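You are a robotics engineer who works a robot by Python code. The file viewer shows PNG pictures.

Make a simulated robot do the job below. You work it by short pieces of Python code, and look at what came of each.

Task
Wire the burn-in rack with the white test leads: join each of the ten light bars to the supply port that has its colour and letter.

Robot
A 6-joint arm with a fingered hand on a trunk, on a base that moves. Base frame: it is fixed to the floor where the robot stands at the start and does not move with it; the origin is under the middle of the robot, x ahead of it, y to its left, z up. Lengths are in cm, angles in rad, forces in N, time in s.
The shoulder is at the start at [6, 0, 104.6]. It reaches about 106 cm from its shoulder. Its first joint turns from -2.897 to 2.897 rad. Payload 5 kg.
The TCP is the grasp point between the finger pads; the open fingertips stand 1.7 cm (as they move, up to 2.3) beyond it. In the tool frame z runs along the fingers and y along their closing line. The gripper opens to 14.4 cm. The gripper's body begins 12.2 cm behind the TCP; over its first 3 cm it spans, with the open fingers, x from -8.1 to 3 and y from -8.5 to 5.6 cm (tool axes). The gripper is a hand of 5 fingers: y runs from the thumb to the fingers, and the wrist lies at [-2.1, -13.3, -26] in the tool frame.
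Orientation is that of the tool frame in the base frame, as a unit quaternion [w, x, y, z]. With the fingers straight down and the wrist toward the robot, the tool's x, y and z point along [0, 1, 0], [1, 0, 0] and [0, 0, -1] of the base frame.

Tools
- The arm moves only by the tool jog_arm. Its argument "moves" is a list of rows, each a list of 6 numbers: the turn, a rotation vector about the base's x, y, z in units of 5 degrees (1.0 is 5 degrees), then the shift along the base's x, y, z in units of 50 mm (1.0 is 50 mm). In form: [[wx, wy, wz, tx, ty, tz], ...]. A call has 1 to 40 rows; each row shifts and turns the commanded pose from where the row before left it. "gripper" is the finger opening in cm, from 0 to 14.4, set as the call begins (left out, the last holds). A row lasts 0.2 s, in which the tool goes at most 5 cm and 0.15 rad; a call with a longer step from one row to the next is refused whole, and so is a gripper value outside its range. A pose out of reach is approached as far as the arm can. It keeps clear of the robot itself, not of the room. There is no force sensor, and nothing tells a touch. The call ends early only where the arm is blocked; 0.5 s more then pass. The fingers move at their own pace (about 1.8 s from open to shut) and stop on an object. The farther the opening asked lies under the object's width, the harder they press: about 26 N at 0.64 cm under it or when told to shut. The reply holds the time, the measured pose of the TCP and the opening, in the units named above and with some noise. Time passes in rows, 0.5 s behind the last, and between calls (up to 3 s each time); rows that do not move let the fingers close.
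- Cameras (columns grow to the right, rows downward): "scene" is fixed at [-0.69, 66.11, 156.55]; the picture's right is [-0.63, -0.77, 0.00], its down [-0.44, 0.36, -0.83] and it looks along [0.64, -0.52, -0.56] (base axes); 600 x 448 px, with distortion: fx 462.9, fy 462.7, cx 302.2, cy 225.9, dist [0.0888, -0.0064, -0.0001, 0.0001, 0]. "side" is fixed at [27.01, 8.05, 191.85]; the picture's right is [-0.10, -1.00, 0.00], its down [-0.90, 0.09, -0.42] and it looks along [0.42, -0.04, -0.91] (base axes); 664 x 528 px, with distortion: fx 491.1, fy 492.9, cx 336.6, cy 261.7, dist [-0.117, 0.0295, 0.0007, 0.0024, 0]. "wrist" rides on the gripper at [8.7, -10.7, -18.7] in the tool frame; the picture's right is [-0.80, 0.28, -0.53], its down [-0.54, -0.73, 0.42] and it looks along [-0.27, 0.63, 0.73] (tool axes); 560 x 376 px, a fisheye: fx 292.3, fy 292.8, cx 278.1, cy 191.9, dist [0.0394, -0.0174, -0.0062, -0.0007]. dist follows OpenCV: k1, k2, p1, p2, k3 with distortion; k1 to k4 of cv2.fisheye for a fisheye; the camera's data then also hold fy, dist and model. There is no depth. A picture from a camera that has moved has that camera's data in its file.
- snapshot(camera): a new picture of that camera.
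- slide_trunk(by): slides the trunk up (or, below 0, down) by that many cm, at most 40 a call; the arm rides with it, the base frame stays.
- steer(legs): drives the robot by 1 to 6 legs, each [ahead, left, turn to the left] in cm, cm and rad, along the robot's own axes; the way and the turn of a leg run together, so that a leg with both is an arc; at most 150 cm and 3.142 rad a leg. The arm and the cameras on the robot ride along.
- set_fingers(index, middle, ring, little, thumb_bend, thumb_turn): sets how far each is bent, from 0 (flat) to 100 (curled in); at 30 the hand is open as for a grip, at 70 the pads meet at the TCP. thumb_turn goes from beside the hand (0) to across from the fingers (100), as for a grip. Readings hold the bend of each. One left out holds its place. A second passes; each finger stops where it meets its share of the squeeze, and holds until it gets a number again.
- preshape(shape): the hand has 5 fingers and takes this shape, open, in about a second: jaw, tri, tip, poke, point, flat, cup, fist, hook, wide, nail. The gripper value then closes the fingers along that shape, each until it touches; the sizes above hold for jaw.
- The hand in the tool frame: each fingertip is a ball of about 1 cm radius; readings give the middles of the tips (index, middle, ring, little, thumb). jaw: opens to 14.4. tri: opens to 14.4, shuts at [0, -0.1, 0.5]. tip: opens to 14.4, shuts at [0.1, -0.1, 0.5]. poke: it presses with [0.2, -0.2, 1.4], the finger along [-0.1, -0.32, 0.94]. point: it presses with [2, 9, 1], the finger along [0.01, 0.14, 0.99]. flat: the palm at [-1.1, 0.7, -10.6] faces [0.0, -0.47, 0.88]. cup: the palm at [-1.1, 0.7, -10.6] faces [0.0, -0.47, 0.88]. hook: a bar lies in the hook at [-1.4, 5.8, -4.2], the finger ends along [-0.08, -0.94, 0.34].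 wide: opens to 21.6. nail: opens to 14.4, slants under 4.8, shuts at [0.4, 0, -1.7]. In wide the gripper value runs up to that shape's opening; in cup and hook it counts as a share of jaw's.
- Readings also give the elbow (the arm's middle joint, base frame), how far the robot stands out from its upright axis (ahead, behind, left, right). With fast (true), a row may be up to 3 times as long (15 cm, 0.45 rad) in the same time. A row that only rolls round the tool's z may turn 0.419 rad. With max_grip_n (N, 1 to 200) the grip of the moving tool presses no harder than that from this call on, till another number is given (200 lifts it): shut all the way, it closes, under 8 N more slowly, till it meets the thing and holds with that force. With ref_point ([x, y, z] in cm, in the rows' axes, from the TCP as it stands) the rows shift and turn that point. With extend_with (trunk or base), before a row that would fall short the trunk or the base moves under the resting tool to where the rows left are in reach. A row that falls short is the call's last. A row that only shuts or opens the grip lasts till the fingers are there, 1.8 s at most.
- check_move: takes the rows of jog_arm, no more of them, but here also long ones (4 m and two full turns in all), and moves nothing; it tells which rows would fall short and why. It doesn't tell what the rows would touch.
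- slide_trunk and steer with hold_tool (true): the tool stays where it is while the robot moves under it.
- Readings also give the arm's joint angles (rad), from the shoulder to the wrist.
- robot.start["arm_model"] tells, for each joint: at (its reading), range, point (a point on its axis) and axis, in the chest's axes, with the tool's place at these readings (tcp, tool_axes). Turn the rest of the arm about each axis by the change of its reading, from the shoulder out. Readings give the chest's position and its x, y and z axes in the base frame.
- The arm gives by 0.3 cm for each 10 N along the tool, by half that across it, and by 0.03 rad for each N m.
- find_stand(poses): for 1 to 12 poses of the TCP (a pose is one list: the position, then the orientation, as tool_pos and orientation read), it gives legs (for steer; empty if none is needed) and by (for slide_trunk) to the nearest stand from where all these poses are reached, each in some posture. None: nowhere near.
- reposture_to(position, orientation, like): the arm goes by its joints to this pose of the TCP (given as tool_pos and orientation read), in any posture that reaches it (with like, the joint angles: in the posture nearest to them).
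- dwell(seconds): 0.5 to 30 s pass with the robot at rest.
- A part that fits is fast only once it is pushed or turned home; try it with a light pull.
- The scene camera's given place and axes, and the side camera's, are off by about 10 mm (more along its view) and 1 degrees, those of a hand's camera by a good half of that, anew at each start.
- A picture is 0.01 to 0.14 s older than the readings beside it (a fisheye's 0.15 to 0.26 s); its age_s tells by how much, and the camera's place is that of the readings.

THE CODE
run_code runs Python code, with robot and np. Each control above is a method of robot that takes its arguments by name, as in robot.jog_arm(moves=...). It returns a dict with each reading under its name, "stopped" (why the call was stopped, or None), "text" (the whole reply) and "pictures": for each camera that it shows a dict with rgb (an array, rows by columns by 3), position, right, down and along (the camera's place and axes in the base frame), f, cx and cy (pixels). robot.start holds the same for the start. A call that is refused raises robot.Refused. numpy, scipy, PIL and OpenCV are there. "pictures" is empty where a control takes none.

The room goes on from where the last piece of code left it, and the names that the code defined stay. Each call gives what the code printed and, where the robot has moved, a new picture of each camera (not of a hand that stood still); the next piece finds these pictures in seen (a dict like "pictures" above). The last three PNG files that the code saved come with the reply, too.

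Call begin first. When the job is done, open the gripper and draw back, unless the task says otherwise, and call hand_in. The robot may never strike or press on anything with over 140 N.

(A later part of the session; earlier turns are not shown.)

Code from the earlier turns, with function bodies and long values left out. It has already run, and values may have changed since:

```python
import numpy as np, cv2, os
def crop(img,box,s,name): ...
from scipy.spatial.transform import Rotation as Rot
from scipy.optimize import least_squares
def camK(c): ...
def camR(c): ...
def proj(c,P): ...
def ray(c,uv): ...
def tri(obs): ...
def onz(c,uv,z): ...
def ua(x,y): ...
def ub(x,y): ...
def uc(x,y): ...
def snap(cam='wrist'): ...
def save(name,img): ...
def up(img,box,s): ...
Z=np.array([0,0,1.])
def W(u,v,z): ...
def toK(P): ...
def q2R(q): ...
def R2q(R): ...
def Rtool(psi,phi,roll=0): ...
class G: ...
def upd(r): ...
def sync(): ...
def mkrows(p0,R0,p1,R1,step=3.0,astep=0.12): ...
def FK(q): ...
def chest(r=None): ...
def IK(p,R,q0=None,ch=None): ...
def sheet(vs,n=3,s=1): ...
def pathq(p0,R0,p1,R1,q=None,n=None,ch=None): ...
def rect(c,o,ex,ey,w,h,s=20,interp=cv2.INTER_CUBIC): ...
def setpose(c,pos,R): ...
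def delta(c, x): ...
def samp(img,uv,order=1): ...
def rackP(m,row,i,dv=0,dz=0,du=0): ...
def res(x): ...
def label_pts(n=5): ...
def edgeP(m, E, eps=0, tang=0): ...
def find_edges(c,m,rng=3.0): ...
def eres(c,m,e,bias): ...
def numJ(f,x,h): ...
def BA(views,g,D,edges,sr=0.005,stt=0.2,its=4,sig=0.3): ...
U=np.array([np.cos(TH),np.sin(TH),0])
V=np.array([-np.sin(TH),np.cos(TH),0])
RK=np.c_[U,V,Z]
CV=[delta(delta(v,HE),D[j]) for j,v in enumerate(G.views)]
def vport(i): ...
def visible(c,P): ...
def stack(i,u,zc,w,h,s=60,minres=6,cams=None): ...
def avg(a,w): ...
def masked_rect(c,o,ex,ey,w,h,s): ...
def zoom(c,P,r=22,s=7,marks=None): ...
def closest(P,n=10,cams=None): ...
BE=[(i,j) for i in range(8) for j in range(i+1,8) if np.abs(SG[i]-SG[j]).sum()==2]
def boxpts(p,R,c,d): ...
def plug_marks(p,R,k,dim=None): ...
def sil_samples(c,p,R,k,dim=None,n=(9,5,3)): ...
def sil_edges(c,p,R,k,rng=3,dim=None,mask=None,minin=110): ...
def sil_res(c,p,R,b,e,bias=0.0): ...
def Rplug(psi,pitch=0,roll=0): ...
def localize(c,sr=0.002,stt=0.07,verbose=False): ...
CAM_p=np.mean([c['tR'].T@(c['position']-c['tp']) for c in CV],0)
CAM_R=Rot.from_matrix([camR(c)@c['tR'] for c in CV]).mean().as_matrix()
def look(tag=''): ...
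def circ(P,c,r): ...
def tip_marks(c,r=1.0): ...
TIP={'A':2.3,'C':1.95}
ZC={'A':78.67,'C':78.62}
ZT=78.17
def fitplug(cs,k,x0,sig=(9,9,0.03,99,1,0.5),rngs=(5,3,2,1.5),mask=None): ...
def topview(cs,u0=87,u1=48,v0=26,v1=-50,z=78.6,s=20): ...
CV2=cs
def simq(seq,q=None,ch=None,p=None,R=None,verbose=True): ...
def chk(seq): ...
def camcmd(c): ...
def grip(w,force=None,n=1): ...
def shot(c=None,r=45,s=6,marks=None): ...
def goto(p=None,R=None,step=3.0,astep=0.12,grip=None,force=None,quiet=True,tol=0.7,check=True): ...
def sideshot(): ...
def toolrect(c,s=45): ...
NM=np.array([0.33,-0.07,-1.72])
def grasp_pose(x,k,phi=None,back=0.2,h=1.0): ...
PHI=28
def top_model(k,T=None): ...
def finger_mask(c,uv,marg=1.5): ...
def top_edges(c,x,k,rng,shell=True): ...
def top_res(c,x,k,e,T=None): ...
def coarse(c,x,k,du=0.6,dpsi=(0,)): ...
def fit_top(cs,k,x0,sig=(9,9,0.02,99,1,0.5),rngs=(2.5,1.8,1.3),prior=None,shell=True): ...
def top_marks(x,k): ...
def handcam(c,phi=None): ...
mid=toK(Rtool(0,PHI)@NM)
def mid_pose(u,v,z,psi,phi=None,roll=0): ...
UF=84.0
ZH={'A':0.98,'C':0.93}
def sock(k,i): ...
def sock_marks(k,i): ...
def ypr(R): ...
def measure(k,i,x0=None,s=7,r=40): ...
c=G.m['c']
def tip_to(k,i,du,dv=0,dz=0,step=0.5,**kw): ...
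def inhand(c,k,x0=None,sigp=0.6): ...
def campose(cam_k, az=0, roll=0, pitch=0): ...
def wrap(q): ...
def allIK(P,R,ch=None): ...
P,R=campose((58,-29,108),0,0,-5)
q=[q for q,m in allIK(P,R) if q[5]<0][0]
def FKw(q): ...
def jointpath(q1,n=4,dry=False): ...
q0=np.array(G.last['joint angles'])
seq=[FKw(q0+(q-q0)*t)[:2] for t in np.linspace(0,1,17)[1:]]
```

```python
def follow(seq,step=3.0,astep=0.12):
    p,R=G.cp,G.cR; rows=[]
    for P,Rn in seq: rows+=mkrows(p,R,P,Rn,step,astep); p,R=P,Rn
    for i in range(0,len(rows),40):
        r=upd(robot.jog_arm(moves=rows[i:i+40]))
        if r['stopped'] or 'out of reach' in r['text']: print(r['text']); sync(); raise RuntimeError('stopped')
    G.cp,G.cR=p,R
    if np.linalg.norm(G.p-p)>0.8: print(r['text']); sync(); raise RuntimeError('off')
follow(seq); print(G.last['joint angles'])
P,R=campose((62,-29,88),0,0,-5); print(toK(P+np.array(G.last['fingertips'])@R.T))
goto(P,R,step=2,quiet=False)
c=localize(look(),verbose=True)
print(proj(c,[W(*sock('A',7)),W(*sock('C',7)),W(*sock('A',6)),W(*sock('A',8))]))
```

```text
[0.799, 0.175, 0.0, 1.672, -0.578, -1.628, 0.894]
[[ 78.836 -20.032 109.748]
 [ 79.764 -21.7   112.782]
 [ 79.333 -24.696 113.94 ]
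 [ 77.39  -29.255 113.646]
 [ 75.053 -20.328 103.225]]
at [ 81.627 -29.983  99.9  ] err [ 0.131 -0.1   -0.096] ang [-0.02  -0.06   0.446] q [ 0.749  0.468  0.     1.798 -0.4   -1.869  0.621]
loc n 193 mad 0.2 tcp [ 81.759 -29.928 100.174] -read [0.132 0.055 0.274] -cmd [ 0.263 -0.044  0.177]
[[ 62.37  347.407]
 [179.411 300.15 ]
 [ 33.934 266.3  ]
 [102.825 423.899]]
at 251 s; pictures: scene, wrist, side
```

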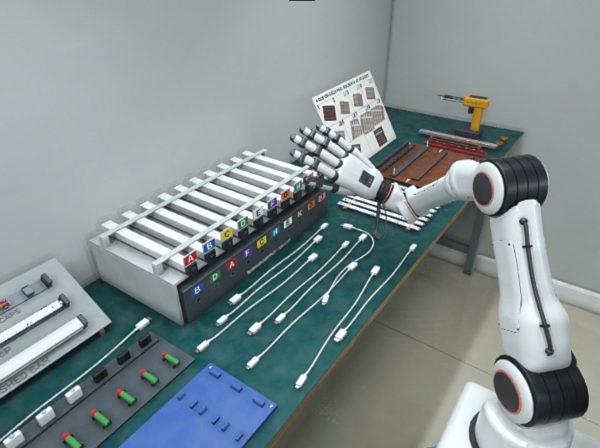

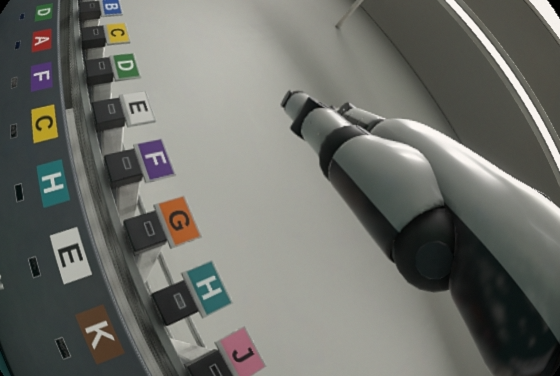

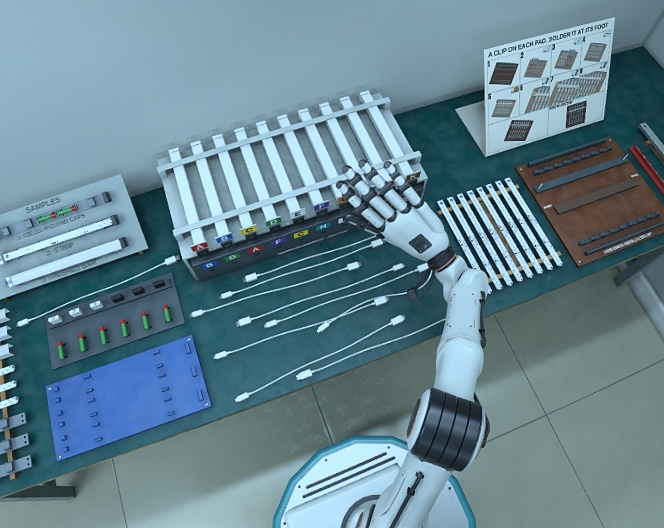

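```python
def multi(poses):
    out=[]
    for P,R in poses:
        goto(P,R,step=1.5); out.append(localize(look(),sr=0.004,stt=0.15,verbose=True))
    return out
cl=multi([campose((70,-30.5+0.13*i,85.5+0.07*i),0,0,-3) for i in range(4)])
def avgrect(cs,o,ex,ey,w,h,s): return np.mean([rect(c,o,ex,ey,w,h,s).astype(float) for c in cs],0)
a=np.hstack([avgrect(cl,W(UF,vport(i)+1.2,83.13+0.8),-V,-Z,2.4,1.6,200) for i in (7,6,5)])
b=np.hstack([avgrect(cl,W(UF,vport(i)+1.2,92.34+0.8),-V,-Z,2.4,1.6,200) for i in (7,6,5)])
im=np.clip(np.vstack([a,b])*2.2,0,255).astype(np.uint8)
for y in (160,480):
    for x in (240,720,1200): cv2.line(im,(x-190,y),(x-170,y),(255,255,0));cv2.line(im,(x,y-120),(x,y-100),(255,255,0))
save('a.png',im)
```

```text
loc n 88 mad 0.3 tcp [ 89.3   -31.471  98.179] -read [ 0.182 -0.004  0.149] -cmd [ 0.235 -0.087  0.009]
loc n 89 mad 0.27 tcp [ 89.33  -31.461  98.26 ] -read [ 0.326 -0.148  0.06 ] -cmd [ 0.265 -0.207  0.02 ]
loc n 95 mad 0.3 tcp [ 89.337 -31.196  98.454] -read [ 0.206 -0.047  0.294] -cmd [ 0.271 -0.073  0.144]
loc n 97 mad 0.3 tcp [ 89.318 -31.086  98.445] -read [ 0.249 -0.057  0.065] -cmd [ 0.253 -0.093  0.066]
at 254 s; pictures: scene, wrist, side, a.png
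```

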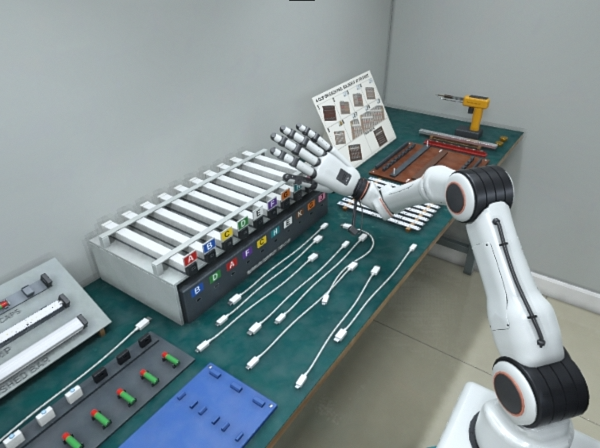

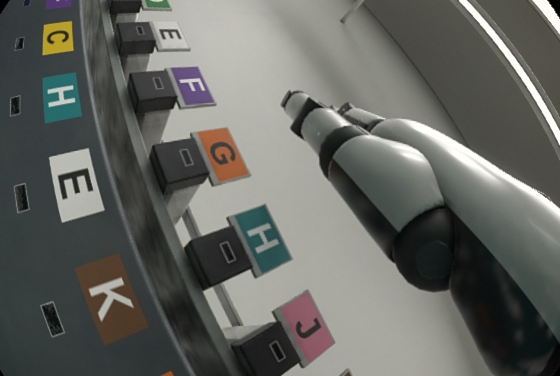

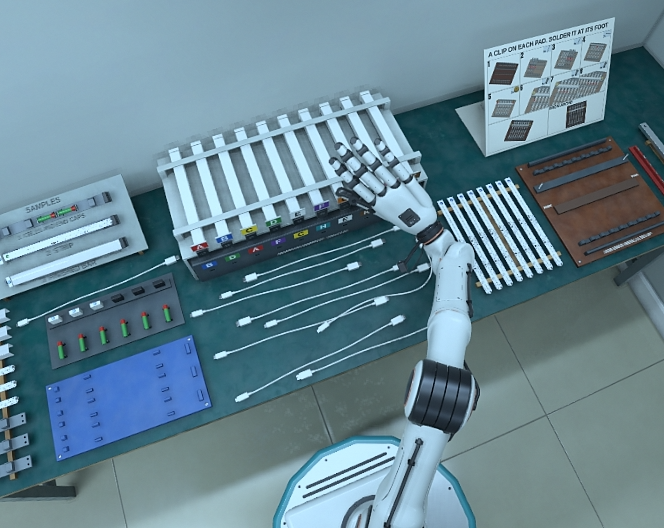

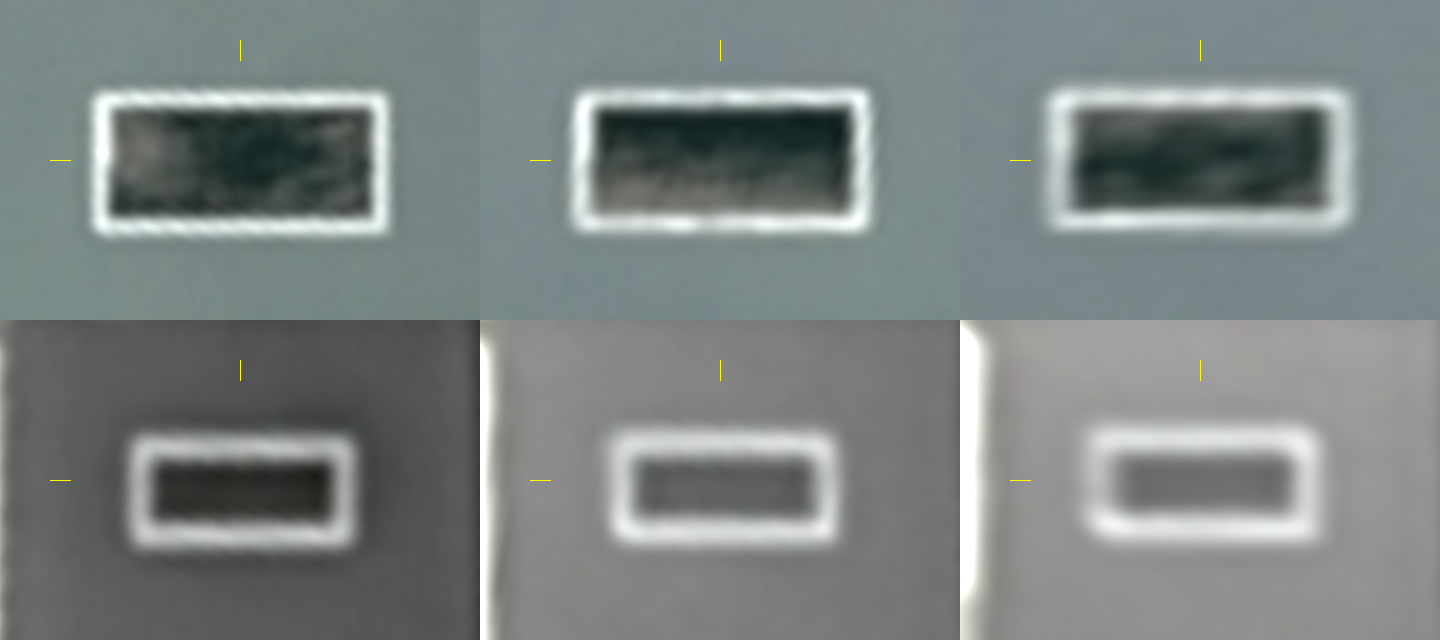

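```python
goto(*campose((62,-36,90),0,0,-8),step=2)
goto(*campose((58,-44,89),35,0,-22),step=2)
pl=multi([campose((59,-45+0.1*i,85.5+0.06*i),35,0,-22) for i in range(2)])
c=pl[0]
save('a.png',np.hstack([zoom(c,W(67.8,-39,78.7),55,7),zoom(c,W(70.2,-33,78.7),55,7)]))
```

```text
loc n 179 mad 0.13 tcp [ 77.86  -33.03   91.486] -read [0.187 0.172 0.196] -cmd [ 0.208 -0.012  0.214]
loc n 180 mad 0.14 tcp [ 77.849 -33.01   91.459] -read [0.165 0.184 0.279] -cmd [ 0.197 -0.092  0.127]
at 259 s; pictures: scene, wrist, side, a.png
```

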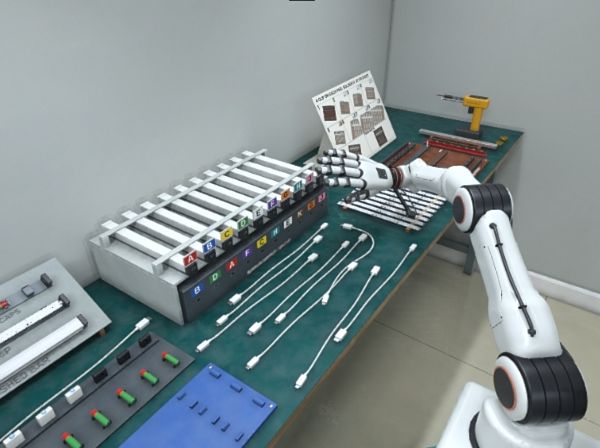

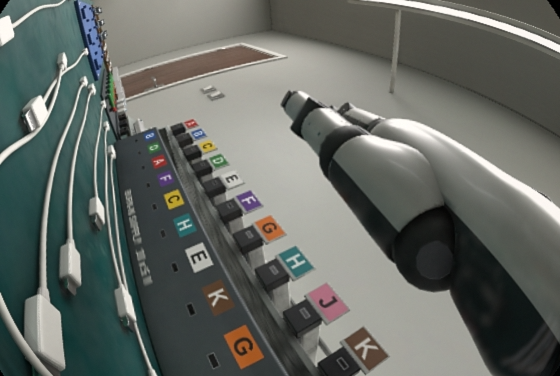

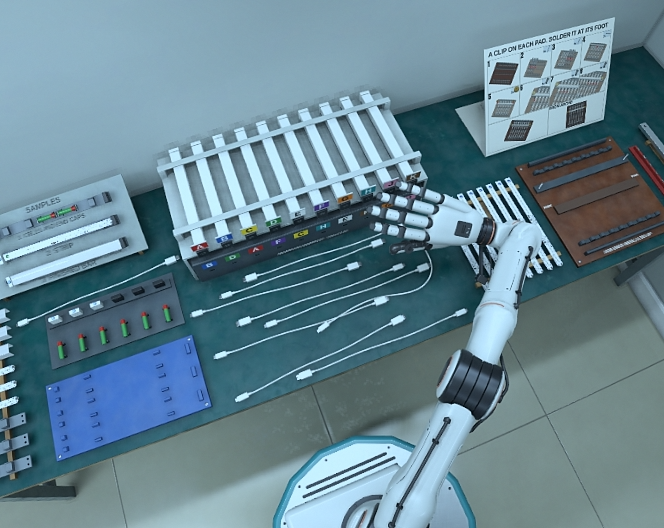

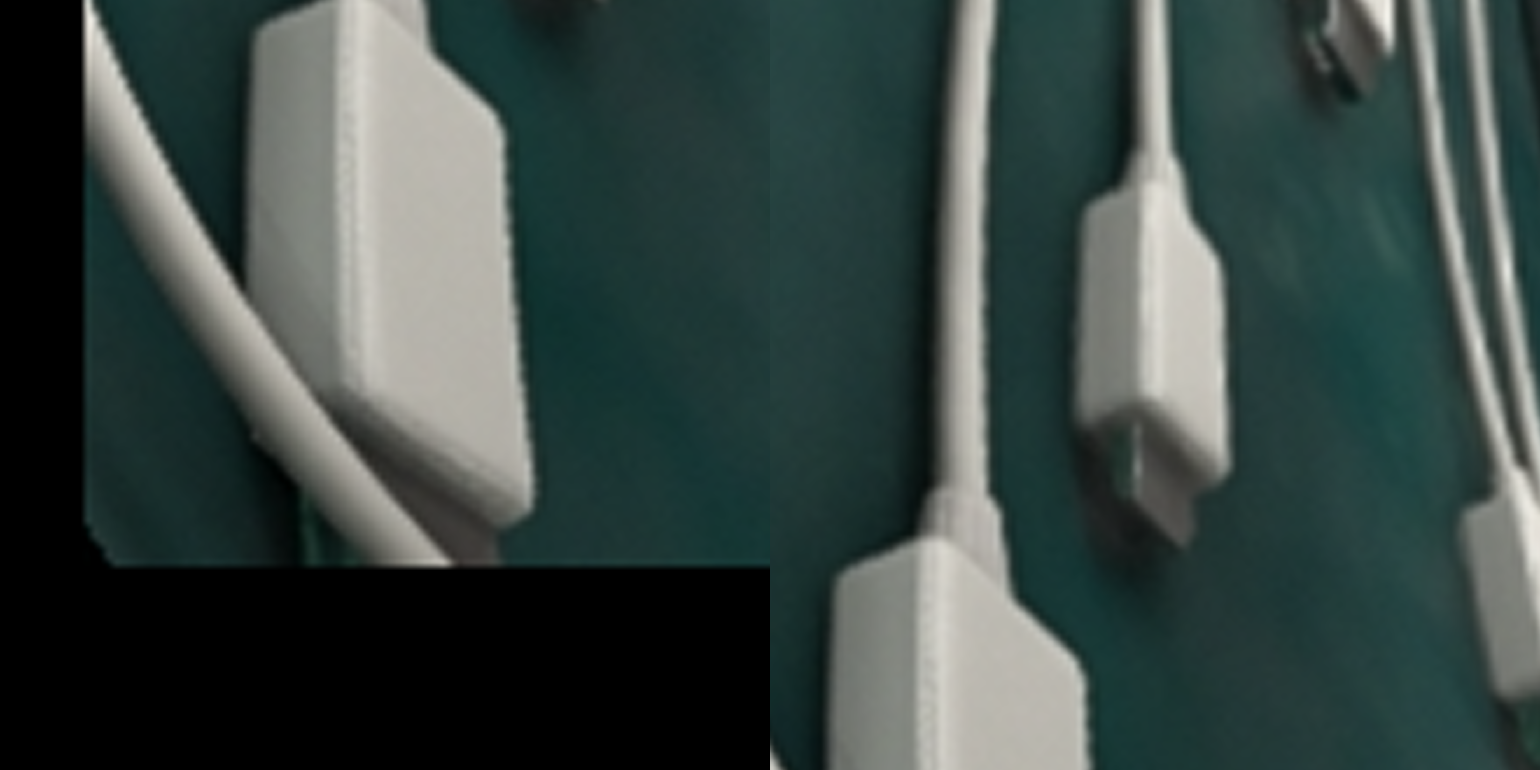

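```python
goto(*campose((56,-41,87),40,0,-28),step=2)
pl2=multi([campose((54,-37.5+0.1*i,84+0.06*i),42,0,-30) for i in range(2)])
c=pl2[0]
save('a.png',np.hstack([zoom(c,W(57.5,-27.5,78.7),55,7),zoom(c,W(63.3,-25.5,78.7),55,7)]))
```

```text
loc n 165 mad 0.12 tcp [ 71.881 -23.057  87.001] -read [0.355 0.026 0.421] -cmd [ 0.391 -0.116  0.368]
loc n 176 mad 0.12 tcp [ 71.778 -22.876  86.897] -read [0.147 0.121 0.147] -cmd [ 0.288 -0.035  0.204]
at 262 s; pictures: scene, wrist, side, a.png
```

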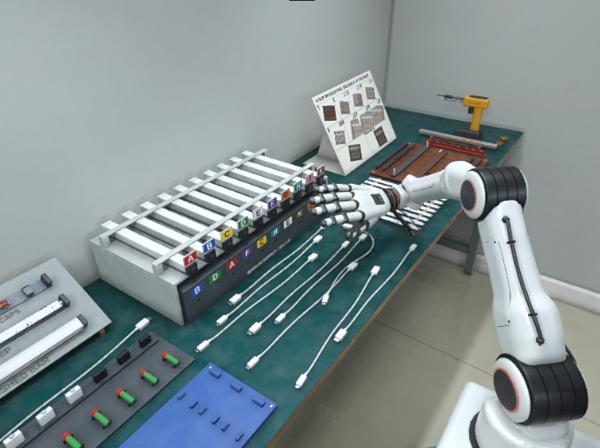

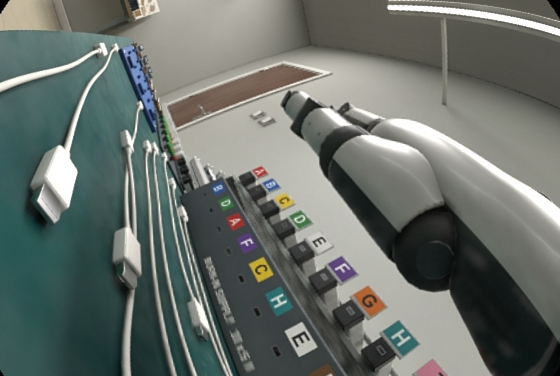

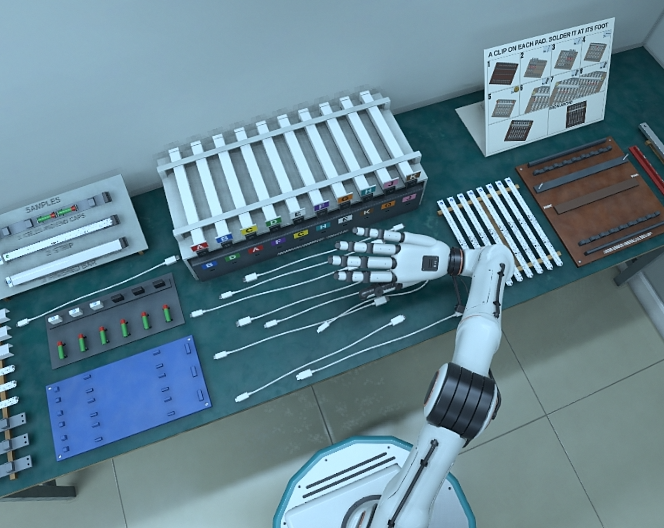

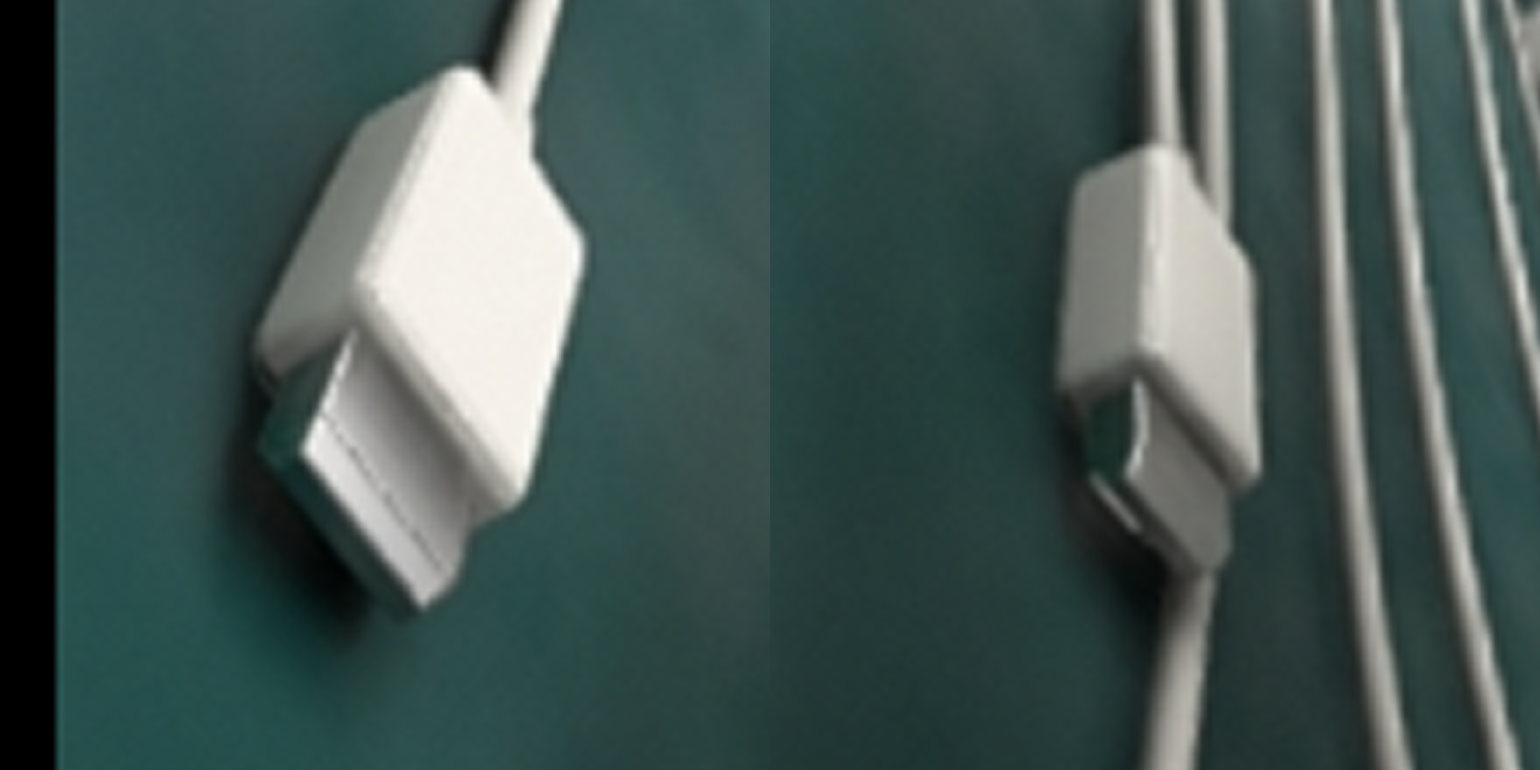

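```python
x8,n,mad=fitplug(pl2,'A',[57.45,-26.3,78.67,-86,0,0],sig=(9,9,0.01,99,0.3,0.3),rngs=(9,5,3,2)); print(x8,n,mad)
x8b,n,mad=fitplug([CV2[2],CV[0]],'A',[57.45,-26.3,78.67,-86,0,0],sig=(9,9,0.01,99,0.3,0.3)); print(x8b,n,mad)
p=W(*x8[:3]);R=Rplug(*x8[3:6]); c=pl2[0]
def bx(cx,d,col): return (boxpts(p,R,(cx,0,0),d)[np.array(BE).ravel()],col)
a=zoom(c,p+1.6*R[:,0],30,14); b=zoom(c,p+1.6*R[:,0],30,14,[bx(0,(2.8,1.6,0.9),(255,0,0)),bx(1.725,(0.65,1.2,0.45),(255,255,0)),bx(2.175,(0.25,1.08,0.33),(0,255,255))])
save('a.png',np.hstack([a,b]))
```

```text
[ 57.484 -26.374  78.641 -84.492  -0.079  -0.302] 44 0.541880562077521
[ 57.378 -26.418  78.672 -83.938   0.017  -0.2  ] 52 0.17640796826338365
at 262 s; pictures: a.png
```

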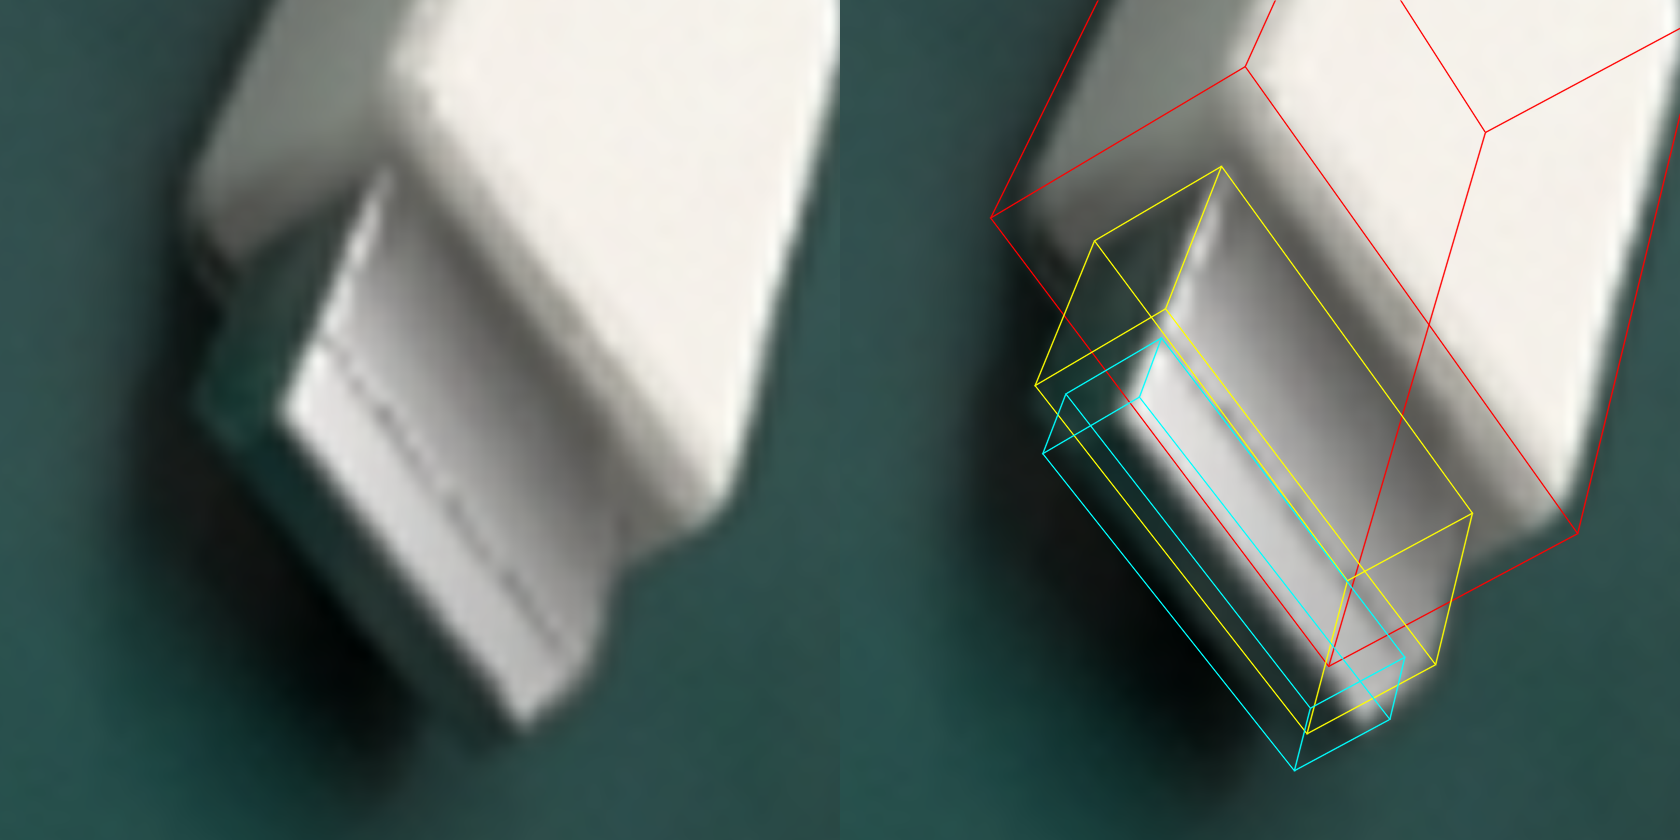

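```python
goto(*campose((56,-38,95),30,0,-15),step=2)
goto(*campose((58,-29,108),0,0,-5))
q0=np.array(G.last['joint angles']); q1=np.array([0.42,0.0,0,1.25,-0.65,1.3,0.55])
seq=[FKw(q0+(q1-q0)*t)[:2] for t in np.linspace(0,1,24)[1:]]
print(chk(seq)); follow(seq); print(G.last['joint angles'])
upd(robot.preshape(shape='nail')); grip(2.8,20)
def survey(poses=((70,10,(64,-2,92)),(60,10,(64,-22,90)),(60,10,(64,-42,90)))):
    cs=[]
    for psi,phi,P in poses:
        goto(W(*P),Rtool(psi,phi)); cs.append(localize(look()))
    return cs
goto(W(66,-25,105),Rtool(40,15))
cs=survey(((60,10,(64,-22,90)),(50,10,(68,-42,88))))
save('a.png',topview(cs,v0=15,s=16))
```

```text
every row is in reach
fingertips at the last pose, as now bent (base frame): [[84.0, -21.5, 122.2], [82.9, -24.4, 120.4], [79.8, -25.5, 119.7], [75.0, -25.2, 119.8], [82.3, -15.3, 126.1]]
[0.424, -0.012, 0.0, 1.267, -0.639, 1.283, 0.55]
at 280 s; pictures: scene, wrist, side, a.png
```

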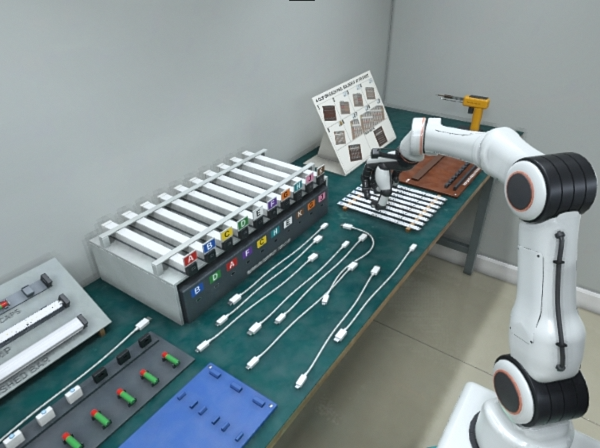

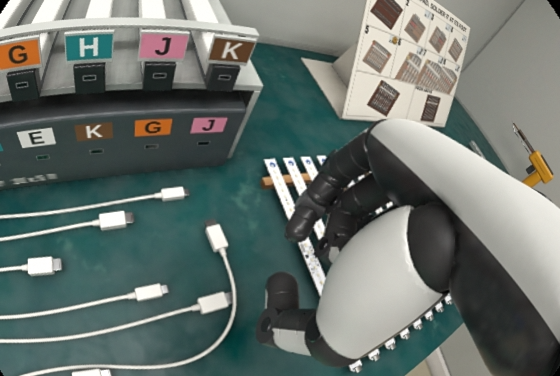

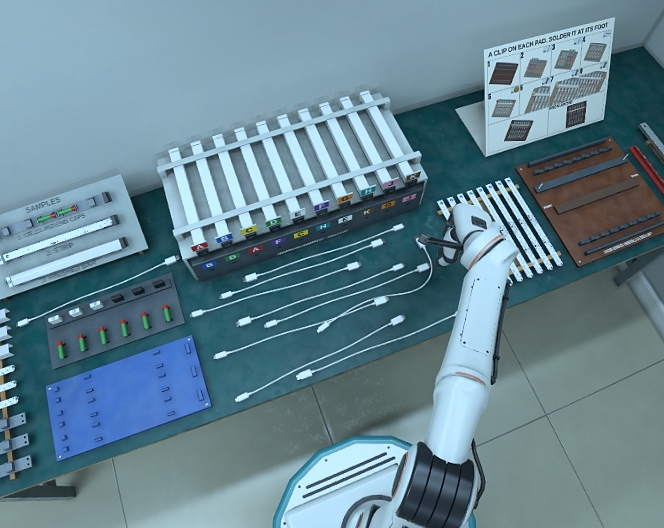

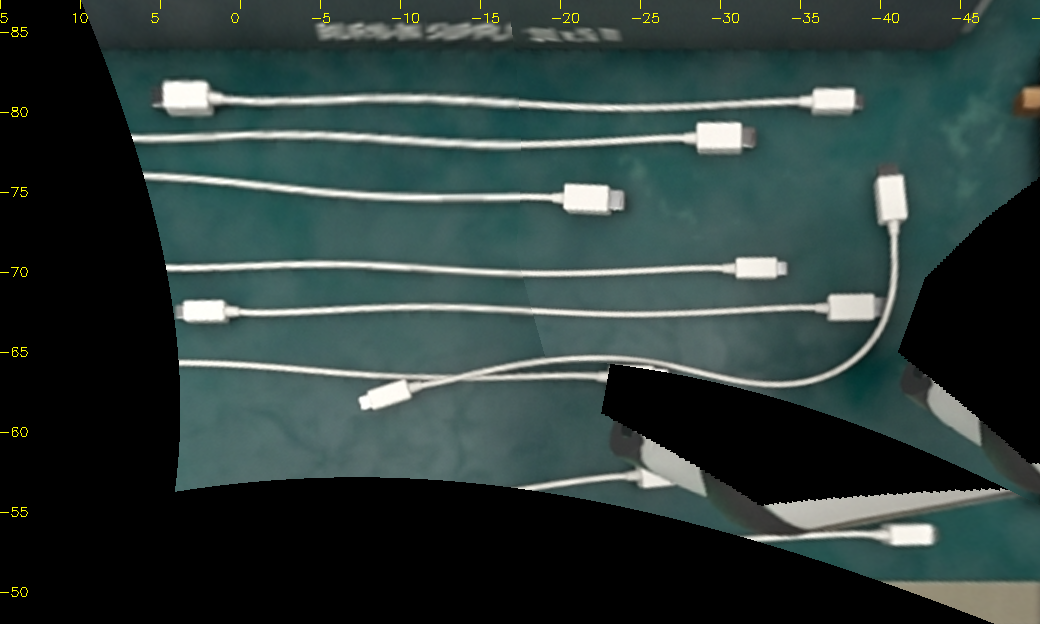

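```python
hm=np.zeros((376,560),np.uint8); cv2.fillPoly(hm,[np.array([(365,115),(400,112),(560,195),(560,376),(450,376),(440,315),(345,372),(252,345),(252,268),(278,225),(308,175)])],1)
def findplug(cs,k,u,v,psi,du=1.0,dpsi=(-12,-6,0,6,12)):
    x=np.array([u,v,ZC[k],psi,0,0.]); 
    cs=[c for c in cs if visible(c,np.array([W(u,v,ZC[k])])).all()]; cs.sort(key=lambda c:np.linalg.norm(c['position']-W(u,v,ZC[k])))
    x=coarse(cs[0],x,k,du,dpsi); x,n,mad=fit_top(cs[:2],k,x,sig=(9,9,0.02,99,0.7,0.5),shell=False)
    print('plug',k,x.round(2),n,mad); G.fc=cs[0]
    return x
def pick(x,k,back=0.3,hgrip=0.95,f=20,open_=None,approach=True):
    wd={'A':1.6,'C':1.25}[k]; op=open_ or wd+1.0; ims=[]
    P,R=grasp_pose(x,k,back=back,h=6)
    if approach: goto(P,R,grip=op,force=20)
    P,R=grasp_pose(x,k,back=back,h=1.5); goto(P,R,step=1.5)
    c=look(); cc=camcmd(c); y=coarse(cc,x,k,0.6,(-4,0,4)); y,n,mad=fit_top([cc],k,y,sig=(9,9,0.02,99,0.5,0.5),shell=False)
    print('refit',(y-x).round(2),n,mad); ims.append(zoom(cc,cc['Tp']+cc['TR']@NM,40,5,top_marks(y,k)))
    if n>15 and mad<0.6: x=y
    P,R=grasp_pose(x,k,back=back,h=1.4); goto(P,R,step=1)
    P,R=grasp_pose(x,k,back=back,h=hgrip); goto(P,R,step=0.5)
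    grip(0,5,3); G.cg=look(); print('closed gw',G.last['grip_width'],'read-cmd',toK(G.p-G.cp).round(2)); ims.append(zoom(camcmd(G.cg),cc['Tp']+cc['TR']@NM,40,5))
    goto(G.cp+0.9*Z,step=0.4); grip(0,f,3); goto(G.cp+1.5*Z,step=0.6)
    c=look(); xi,n,mad,pt,Rt=inhand(c,k); hc=handcam(c); print('lifted gw',c['gw'],'inhand',xi.round(2),n,mad); ims.append(zoom(hc,hc['TR']@NM,40,5,top_marks(xi,k)))
    G.xi=xi
    return ims
x=findplug(cs,'A',74.6,-40.7,4)
goto(W(72,-41,88),Rtool(10,PHI))
ims=pick(x,'A',back=0.3)
c=localize(G.cg,verbose=True); y=coarse(c,x,'A',0.4); y,n,mad=fit_top([c],'A',y,sig=(9,9,0.005,99,0.3,0.3)); print(y,n,mad)
print('in hand at closing',toK(Rtool(0,PHI)@c['TR'].T@(W(*y[:3])-c['Tp'])),'true h',toK(c['Tp']+c['TR']@NM)[2]-ZT)
print(inhand(G.cg,'A')[:3])
save('a.png',sheet(ims,3))
```

```text
plug A [ 74.47 -40.64  78.67   6.27  -0.35  -0.04] 34 0.09
refit [-0.09 -0.07 -0.01  0.23 -0.05  0.51] 31 0.27
closed gw 1.27 read-cmd [ 0.13 -0.02  0.12]
lifted gw 0.99 inhand [-0.11  0.03  0.98  3.77  0.03  0.1 ] 23 0.19
loc n 55 mad 0.09 tcp [ 74.582 -40.75   77.598] -read [-0.145  0.029  0.028] -cmd [-0.018  0.011  0.151]
[ 74.455 -40.621  78.669   7.641  -0.35    0.023] 25 0.23
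in hand at closing [-0.111  0.137  1.072] true h 1.1011187785135377
(array([-0.103,  0.084,  0.978,  1.239, -0.046,  0.36 ]), 26, np.float64(0.26))
at 290 s; pictures: scene, wrist, side, a.png
```

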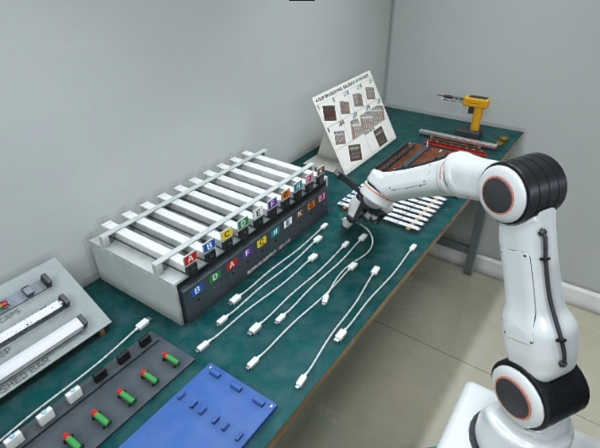

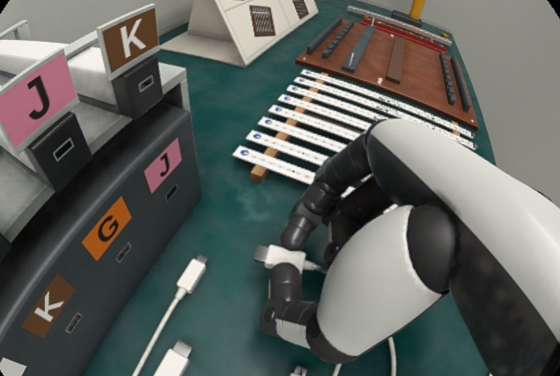

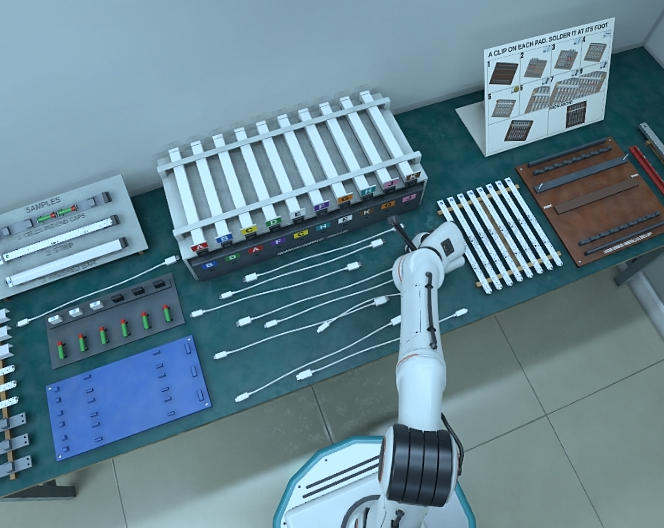

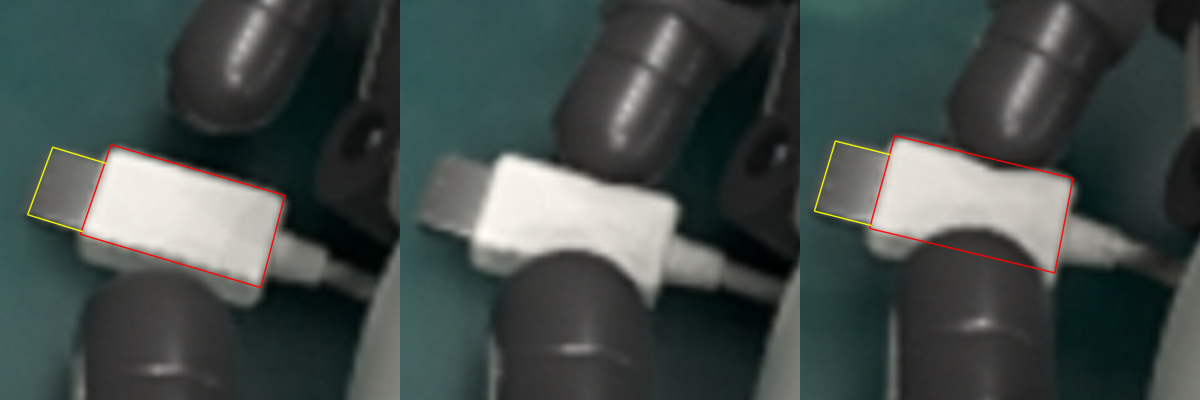

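```python
def fitpitch(c,k,zh,shell=True):
    hc=handcam(c); xp=np.r_[mid[0]+0.35,0.15,zh,0,0,0]; x=coarse(hc,xp,k,dpsi=(-6,0,6))
    return fit_top([hc],k,x,sig=(9,9,0.005,99,99,1.0),prior=xp,rngs=(2.5,1.8,1.3,1.3),shell=shell)
for j in list(range(54,70))+list(range(len(G.views)-3,len(G.views))):
    a=fitpitch(G.views[j],'A',1.05); b=fitpitch(G.views[j],'A',1.05,False); print(j,G.views[j]['gw'],a[0].round(2),a[1:],b[0][3:].round(1))
```

```text
54 2.92 [-0.15  0.11  1.05 -0.65 -1.59  1.34] (38, np.float64(0.25)) [-0.2 -1.4  1.4]
55 2.92 [-0.12  0.02  1.05  5.36  9.93  0.76] (40, np.float64(0.2)) [5.8 9.3 1. ]
56 1.06 [-0.19  0.11  1.05  4.23  6.82 -0.07] (25, np.float64(0.22)) [4.4 6.1 0.2]
57 1.05 [-0.18  0.18  1.05  4.9   6.98  0.2 ] (28, np.float64(0.23)) [5.3 6.6 0.4]
58 1.0 [-0.16  0.18  1.05  2.01  1.85  0.28] (29, np.float64(0.26)) [3.9 5.  0.3]
59 1.0 [-0.16  0.18  1.05  1.56  0.98  0.26] (28, np.float64(0.27)) [3.8 4.5 0.3]
60 1.01 [-0.15  0.19  1.05  4.55  9.43 -0.18] (28, np.float64(0.16)) [5. 9. 0.]
61 1.02 [-0.13  0.15  1.05  4.97  8.45  0.3 ] (31, np.float64(0.27)) [5.8 8.6 0.5]
62 1.0 [-0.15  0.18  1.05  4.97  6.41  0.08] (31, np.float64(0.35)) [6.1 7.2 0.4]
63 0.85 [-0.12  0.17  1.05  2.84  3.67  0.21] (28, np.float64(0.26)) [2.9 2.8 0.4]
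64 0.85 [-0.14  0.2   1.05  5.12  8.86  0.19] (26, np.float64(0.21)) [5.8 8.3 0.3]
65 0.85 [-0.14  0.2   1.05  5.1   8.77  0.07] (26, np.float64(0.25)) [5.8 8.4 0.4]
66 0.89 [-0.13  0.24  1.05 -0.52 -0.34  0.65] (23, np.float64(0.25)) [-0.3 -0.9  0.7]
67 0.89 [-0.13  0.24  1.05 -0.4  -0.09  0.7 ] (27, np.float64(0.37)) [-0.6 -1.5  0.8]
68 0.93 [-0.14  0.21  1.05  3.94  8.22  0.66] (25, np.float64(0.28)) [4.3 7.2 0.3]
69 0.93 [-0.12  0.17  1.05  5.02  6.68  0.62] (24, np.float64(0.25)) [5.3 6.3 0.5]
99 2.66 [-0.35  0.2   1.05 -2.74 -7.66  2.17] (35, np.float64(0.44)) [ -1.9 -10.6   1.5]
100 1.27 [-0.11  0.12  1.05  0.81 -0.98  0.77] (26, np.float64(0.26)) [ 0.8 -1.6  0.5]
101 0.99 [-0.13  0.07  1.05  2.51 -2.13  0.18] (25, np.float64(0.29)) [ 2.4 -2.9  0.3]
at 290 s; pictures: none, as the robot has not moved
```

```python
LKP=dict(winSize=(15,15),maxLevel=3,criteria=(3,40,0.005))
def gray(c): return cv2.cvtColor(c['rgb'],cv2.COLOR_RGB2GRAY)
def lk(a,b,p,guess=None):
    p=p.astype(np.float32).reshape(-1,1,2)
    if guess is None: q,s,_=cv2.calcOpticalFlowPyrLK(a,b,p,None,**LKP)
    else: q,s,_=cv2.calcOpticalFlowPyrLK(a,b,p,guess.astype(np.float32).reshape(-1,1,2).copy(),flags=cv2.OPTFLOW_USE_INITIAL_FLOW,**LKP)
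    p2,s2,_=cv2.calcOpticalFlowPyrLK(b,a,q,p.copy(),flags=cv2.OPTFLOW_USE_INITIAL_FLOW,**LKP)
    return q.reshape(-1,2),(s.ravel()>0)&(s2.ravel()>0)&(np.linalg.norm((p2-p).reshape(-1,2),axis=1)<0.3)
def withtool(c,Tp,TR):
    d=setpose(c,Tp+TR@CAM_p,CAM_R@TR.T); d['Tp']=Tp; d['TR']=TR; return d
def vo_init(frames):
    # frames: free-air views with the same commanded orientation; last one is the key
    L=[localize(c) for c in frames]; good=[c for c in L if c['n']>=40] or [max(L,key=lambda c:c['n'])]
    off=np.average([c['Tp']-c['cp'] for c in good],0,[c['n'] for c in good]); dR=Rot.from_matrix([c['TR']@c['cR'].T for c in good]).mean().as_matrix()
    F=[withtool(c,c['cp']+off,dR@c['cR']) for c in frames]; key=F[-1]
    m=255*(1-cv2.dilate(hm,np.ones((25,25),np.uint8))); cv2.circle(m,(275,260),45,0,-1); m[:12]=0;m[-12:]=0;m[:,:12]=0;m[:,-12:]=0
    p=cv2.goodFeaturesToTrack(gray(key),300,0.01,7,mask=m.astype(np.uint8),blockSize=7).reshape(-1,2); tr=[p]; ok=np.ones(len(p),bool)
    for a,b in zip(F[::-1][:-1],F[::-1][1:]):
        q,s=lk(gray(a),gray(b),tr[-1]); tr.append(q); ok&=s
    d=ray(key,p); X=[];keep=[]
    for j in np.where(ok)[0]:
        A=0;B=0
        for c,t in zip(F[::-1][1:],tr[1:]):
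            e=ray(c,t[j])[0]; Mx=np.eye(3)-np.outer(e,e); A+=d[j]@Mx@d[j]; B+=d[j]@Mx@(c['position']-key['position'])
        t_=B/max(A,1e-12); P=key['position']+t_*d[j]
        err=max(np.linalg.norm(proj(c,P)[0]-t[j]) for c,t in zip(F[::-1],tr))
        if 4<t_<130 and err<1.3: X.append(P); keep.append(j)
    G.vo=dict(key=key,p=p[keep],X=np.array(X),off=off,dR=dR,g=gray(key))
    print('vo pts',len(keep),'near',int((np.linalg.norm(np.array(X)-key['position'],axis=1)<20).sum()),'off',toK(off).round(2),[c['n'] for c in L])
def vo(c):
    v=G.vo; c0=withtool(c,c['cp']+v['off'],v['dR']@c['cR'])
    q,ok=lk(v['g'],gray(c),v['p'],proj(c0,v['X'])); X=v['X'][ok];q=q[ok]
    mk=lambda x:withtool(c,c0['Tp']+RK@x[:3],Rot.from_rotvec(RK@x[3:]).as_matrix()@c0['TR'])
    s=least_squares(lambda x:np.r_[(proj(mk(x),X)-q).ravel(),x[:3]*0.3,x[3:]*20],np.zeros(6),loss='cauchy',f_scale=0.3)
    c1=mk(s.x); c1['dev']=s.x; c1['n']=len(X); c1['mad']=1.48*np.median(np.abs(s.fun)); return c1
def meas(k,i,s=6,r=35,fit=True):
    c=vo(look()); x,n,mad,pt,Rt=inhand(c,k,G.xi)
    if n>=12: G.xi=x
    pw=c['Tp']+c['TR']@pt; Rw=c['TR']@Rt; tip=toK(pw+Rw[:,0]*TIP[k]); xw=np.r_[toK(pw),ypr(Rw)]
    print('cmd',(toK(G.cp-G.p0)).round(2),'give',c['dev'][:3].round(2),np.degrees(c['dev'][3:]).round(1),c['n'],round(c['mad'],2),'| inhand',x[[0,1,3]].round(2),n,'| tip',(tip-sock(k,i)).round(2),'gw',c['gw'])
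    G.m=dict(c=c,x=x,pt=pt,Rt=Rt,tip=tip,xw=xw,n=n)
    return zoom(c,W(*sock(k,i))-0.8*U,r,s,(top_marks(xw,k) if fit else [])+sock_marks(k,i))
def approach(k,i,yawfix=1.0):
    c=look(); x,n,mad,pt,Rt=inhand(c,k); G.xi=x
    R=Rtool(-yawfix*x[3],PHI); tipt=pt+Rt[:,0]*TIP[k]
    goto(W(*sock(k,i))-5*U-R@tipt,R,step=1.5,astep=0.08)
    c=look(); x,n,mad,pt,Rt=inhand(c,k); G.xi=x; print('inhand',x.round(2),n,mad)
    R=Rtool(-yawfix*x[3],PHI); tipt=pt+Rt[:,0]*TIP[k]; fr=[]
    for du in (4,3,2,1.2,0.5):
        goto(W(*sock(k,i))-du*U-R@tipt,R,step=0.8); fr.append(look())
    vo_init(fr); G.p0=W(*sock(k,i))-R@tipt-G.vo['off']
    return meas(k,i)
ZH['A']=1.05
ims=[approach('A',9,0.5)]
G.p0=G.cp+RK@(sock('A',9)-G.m['tip'])
for du in (-0.2,0.0,0.1,0.2,0.3):
    goto(G.p0+du*U,step=0.1); ims.append(meas('A',9))
save('a.png',sheet(ims,3))
```

```text
inhand [-0.11  0.06  1.05  2.55 -0.03  0.3 ] 24 0.21
vo pts 29 near 0 off [-0.03  0.06 -0.11] [48, 60, 62, 49, 40]
cmd [-0.53  0.06 -0.11] give [-0.04  0.01  0.1 ] [ 0.1 -0.   0.1] 29 0.14 | inhand [-0.1   0.09  1.24] 23 | tip [-0.57  0.06 -0.  ] gw 0.87
cmd [-0.2  0.   0. ] give [ 0.02 -0.    0.01] [ 0.1  0.  -0.1] 29 0.05 | inhand [-0.09  0.09  1.2 ] 23 | tip [-0.13 -0.02 -0.09] gw 0.88
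cmd [0. 0. 0.] give [ 0.1  -0.03 -0.01] [ 0.1  0.  -0.1] 28 0.07 | inhand [-0.13  0.1   2.31] 23 | tip [ 0.12  0.   -0.11] gw 0.95
cmd [0.1 0.  0. ] give [-0.04 -0.03  0.19] [0.2 0.1 0. ] 23 0.16 | inhand [-0.13  0.12  2.5 ] 23 | tip [0.07 0.03 0.08] gw 0.95
cmd [ 0.2 -0.   0. ] give [ 0.   -0.04  0.01] [ 0.1  0.  -0. ] 29 0.14 | inhand [-0.16  0.12  3.04] 23 | tip [ 0.19  0.05 -0.09] gw 0.95
cmd [0.3 0.  0. ] give [ 0.08 -0.03  0.23] [ 0.2  0.1 -0.1] 21 0.19 | inhand [-0.19  0.1   3.58] 21 | tip [0.33 0.05 0.13] gw 0.95
at 300 s; pictures: scene, wrist, side, a.png
```

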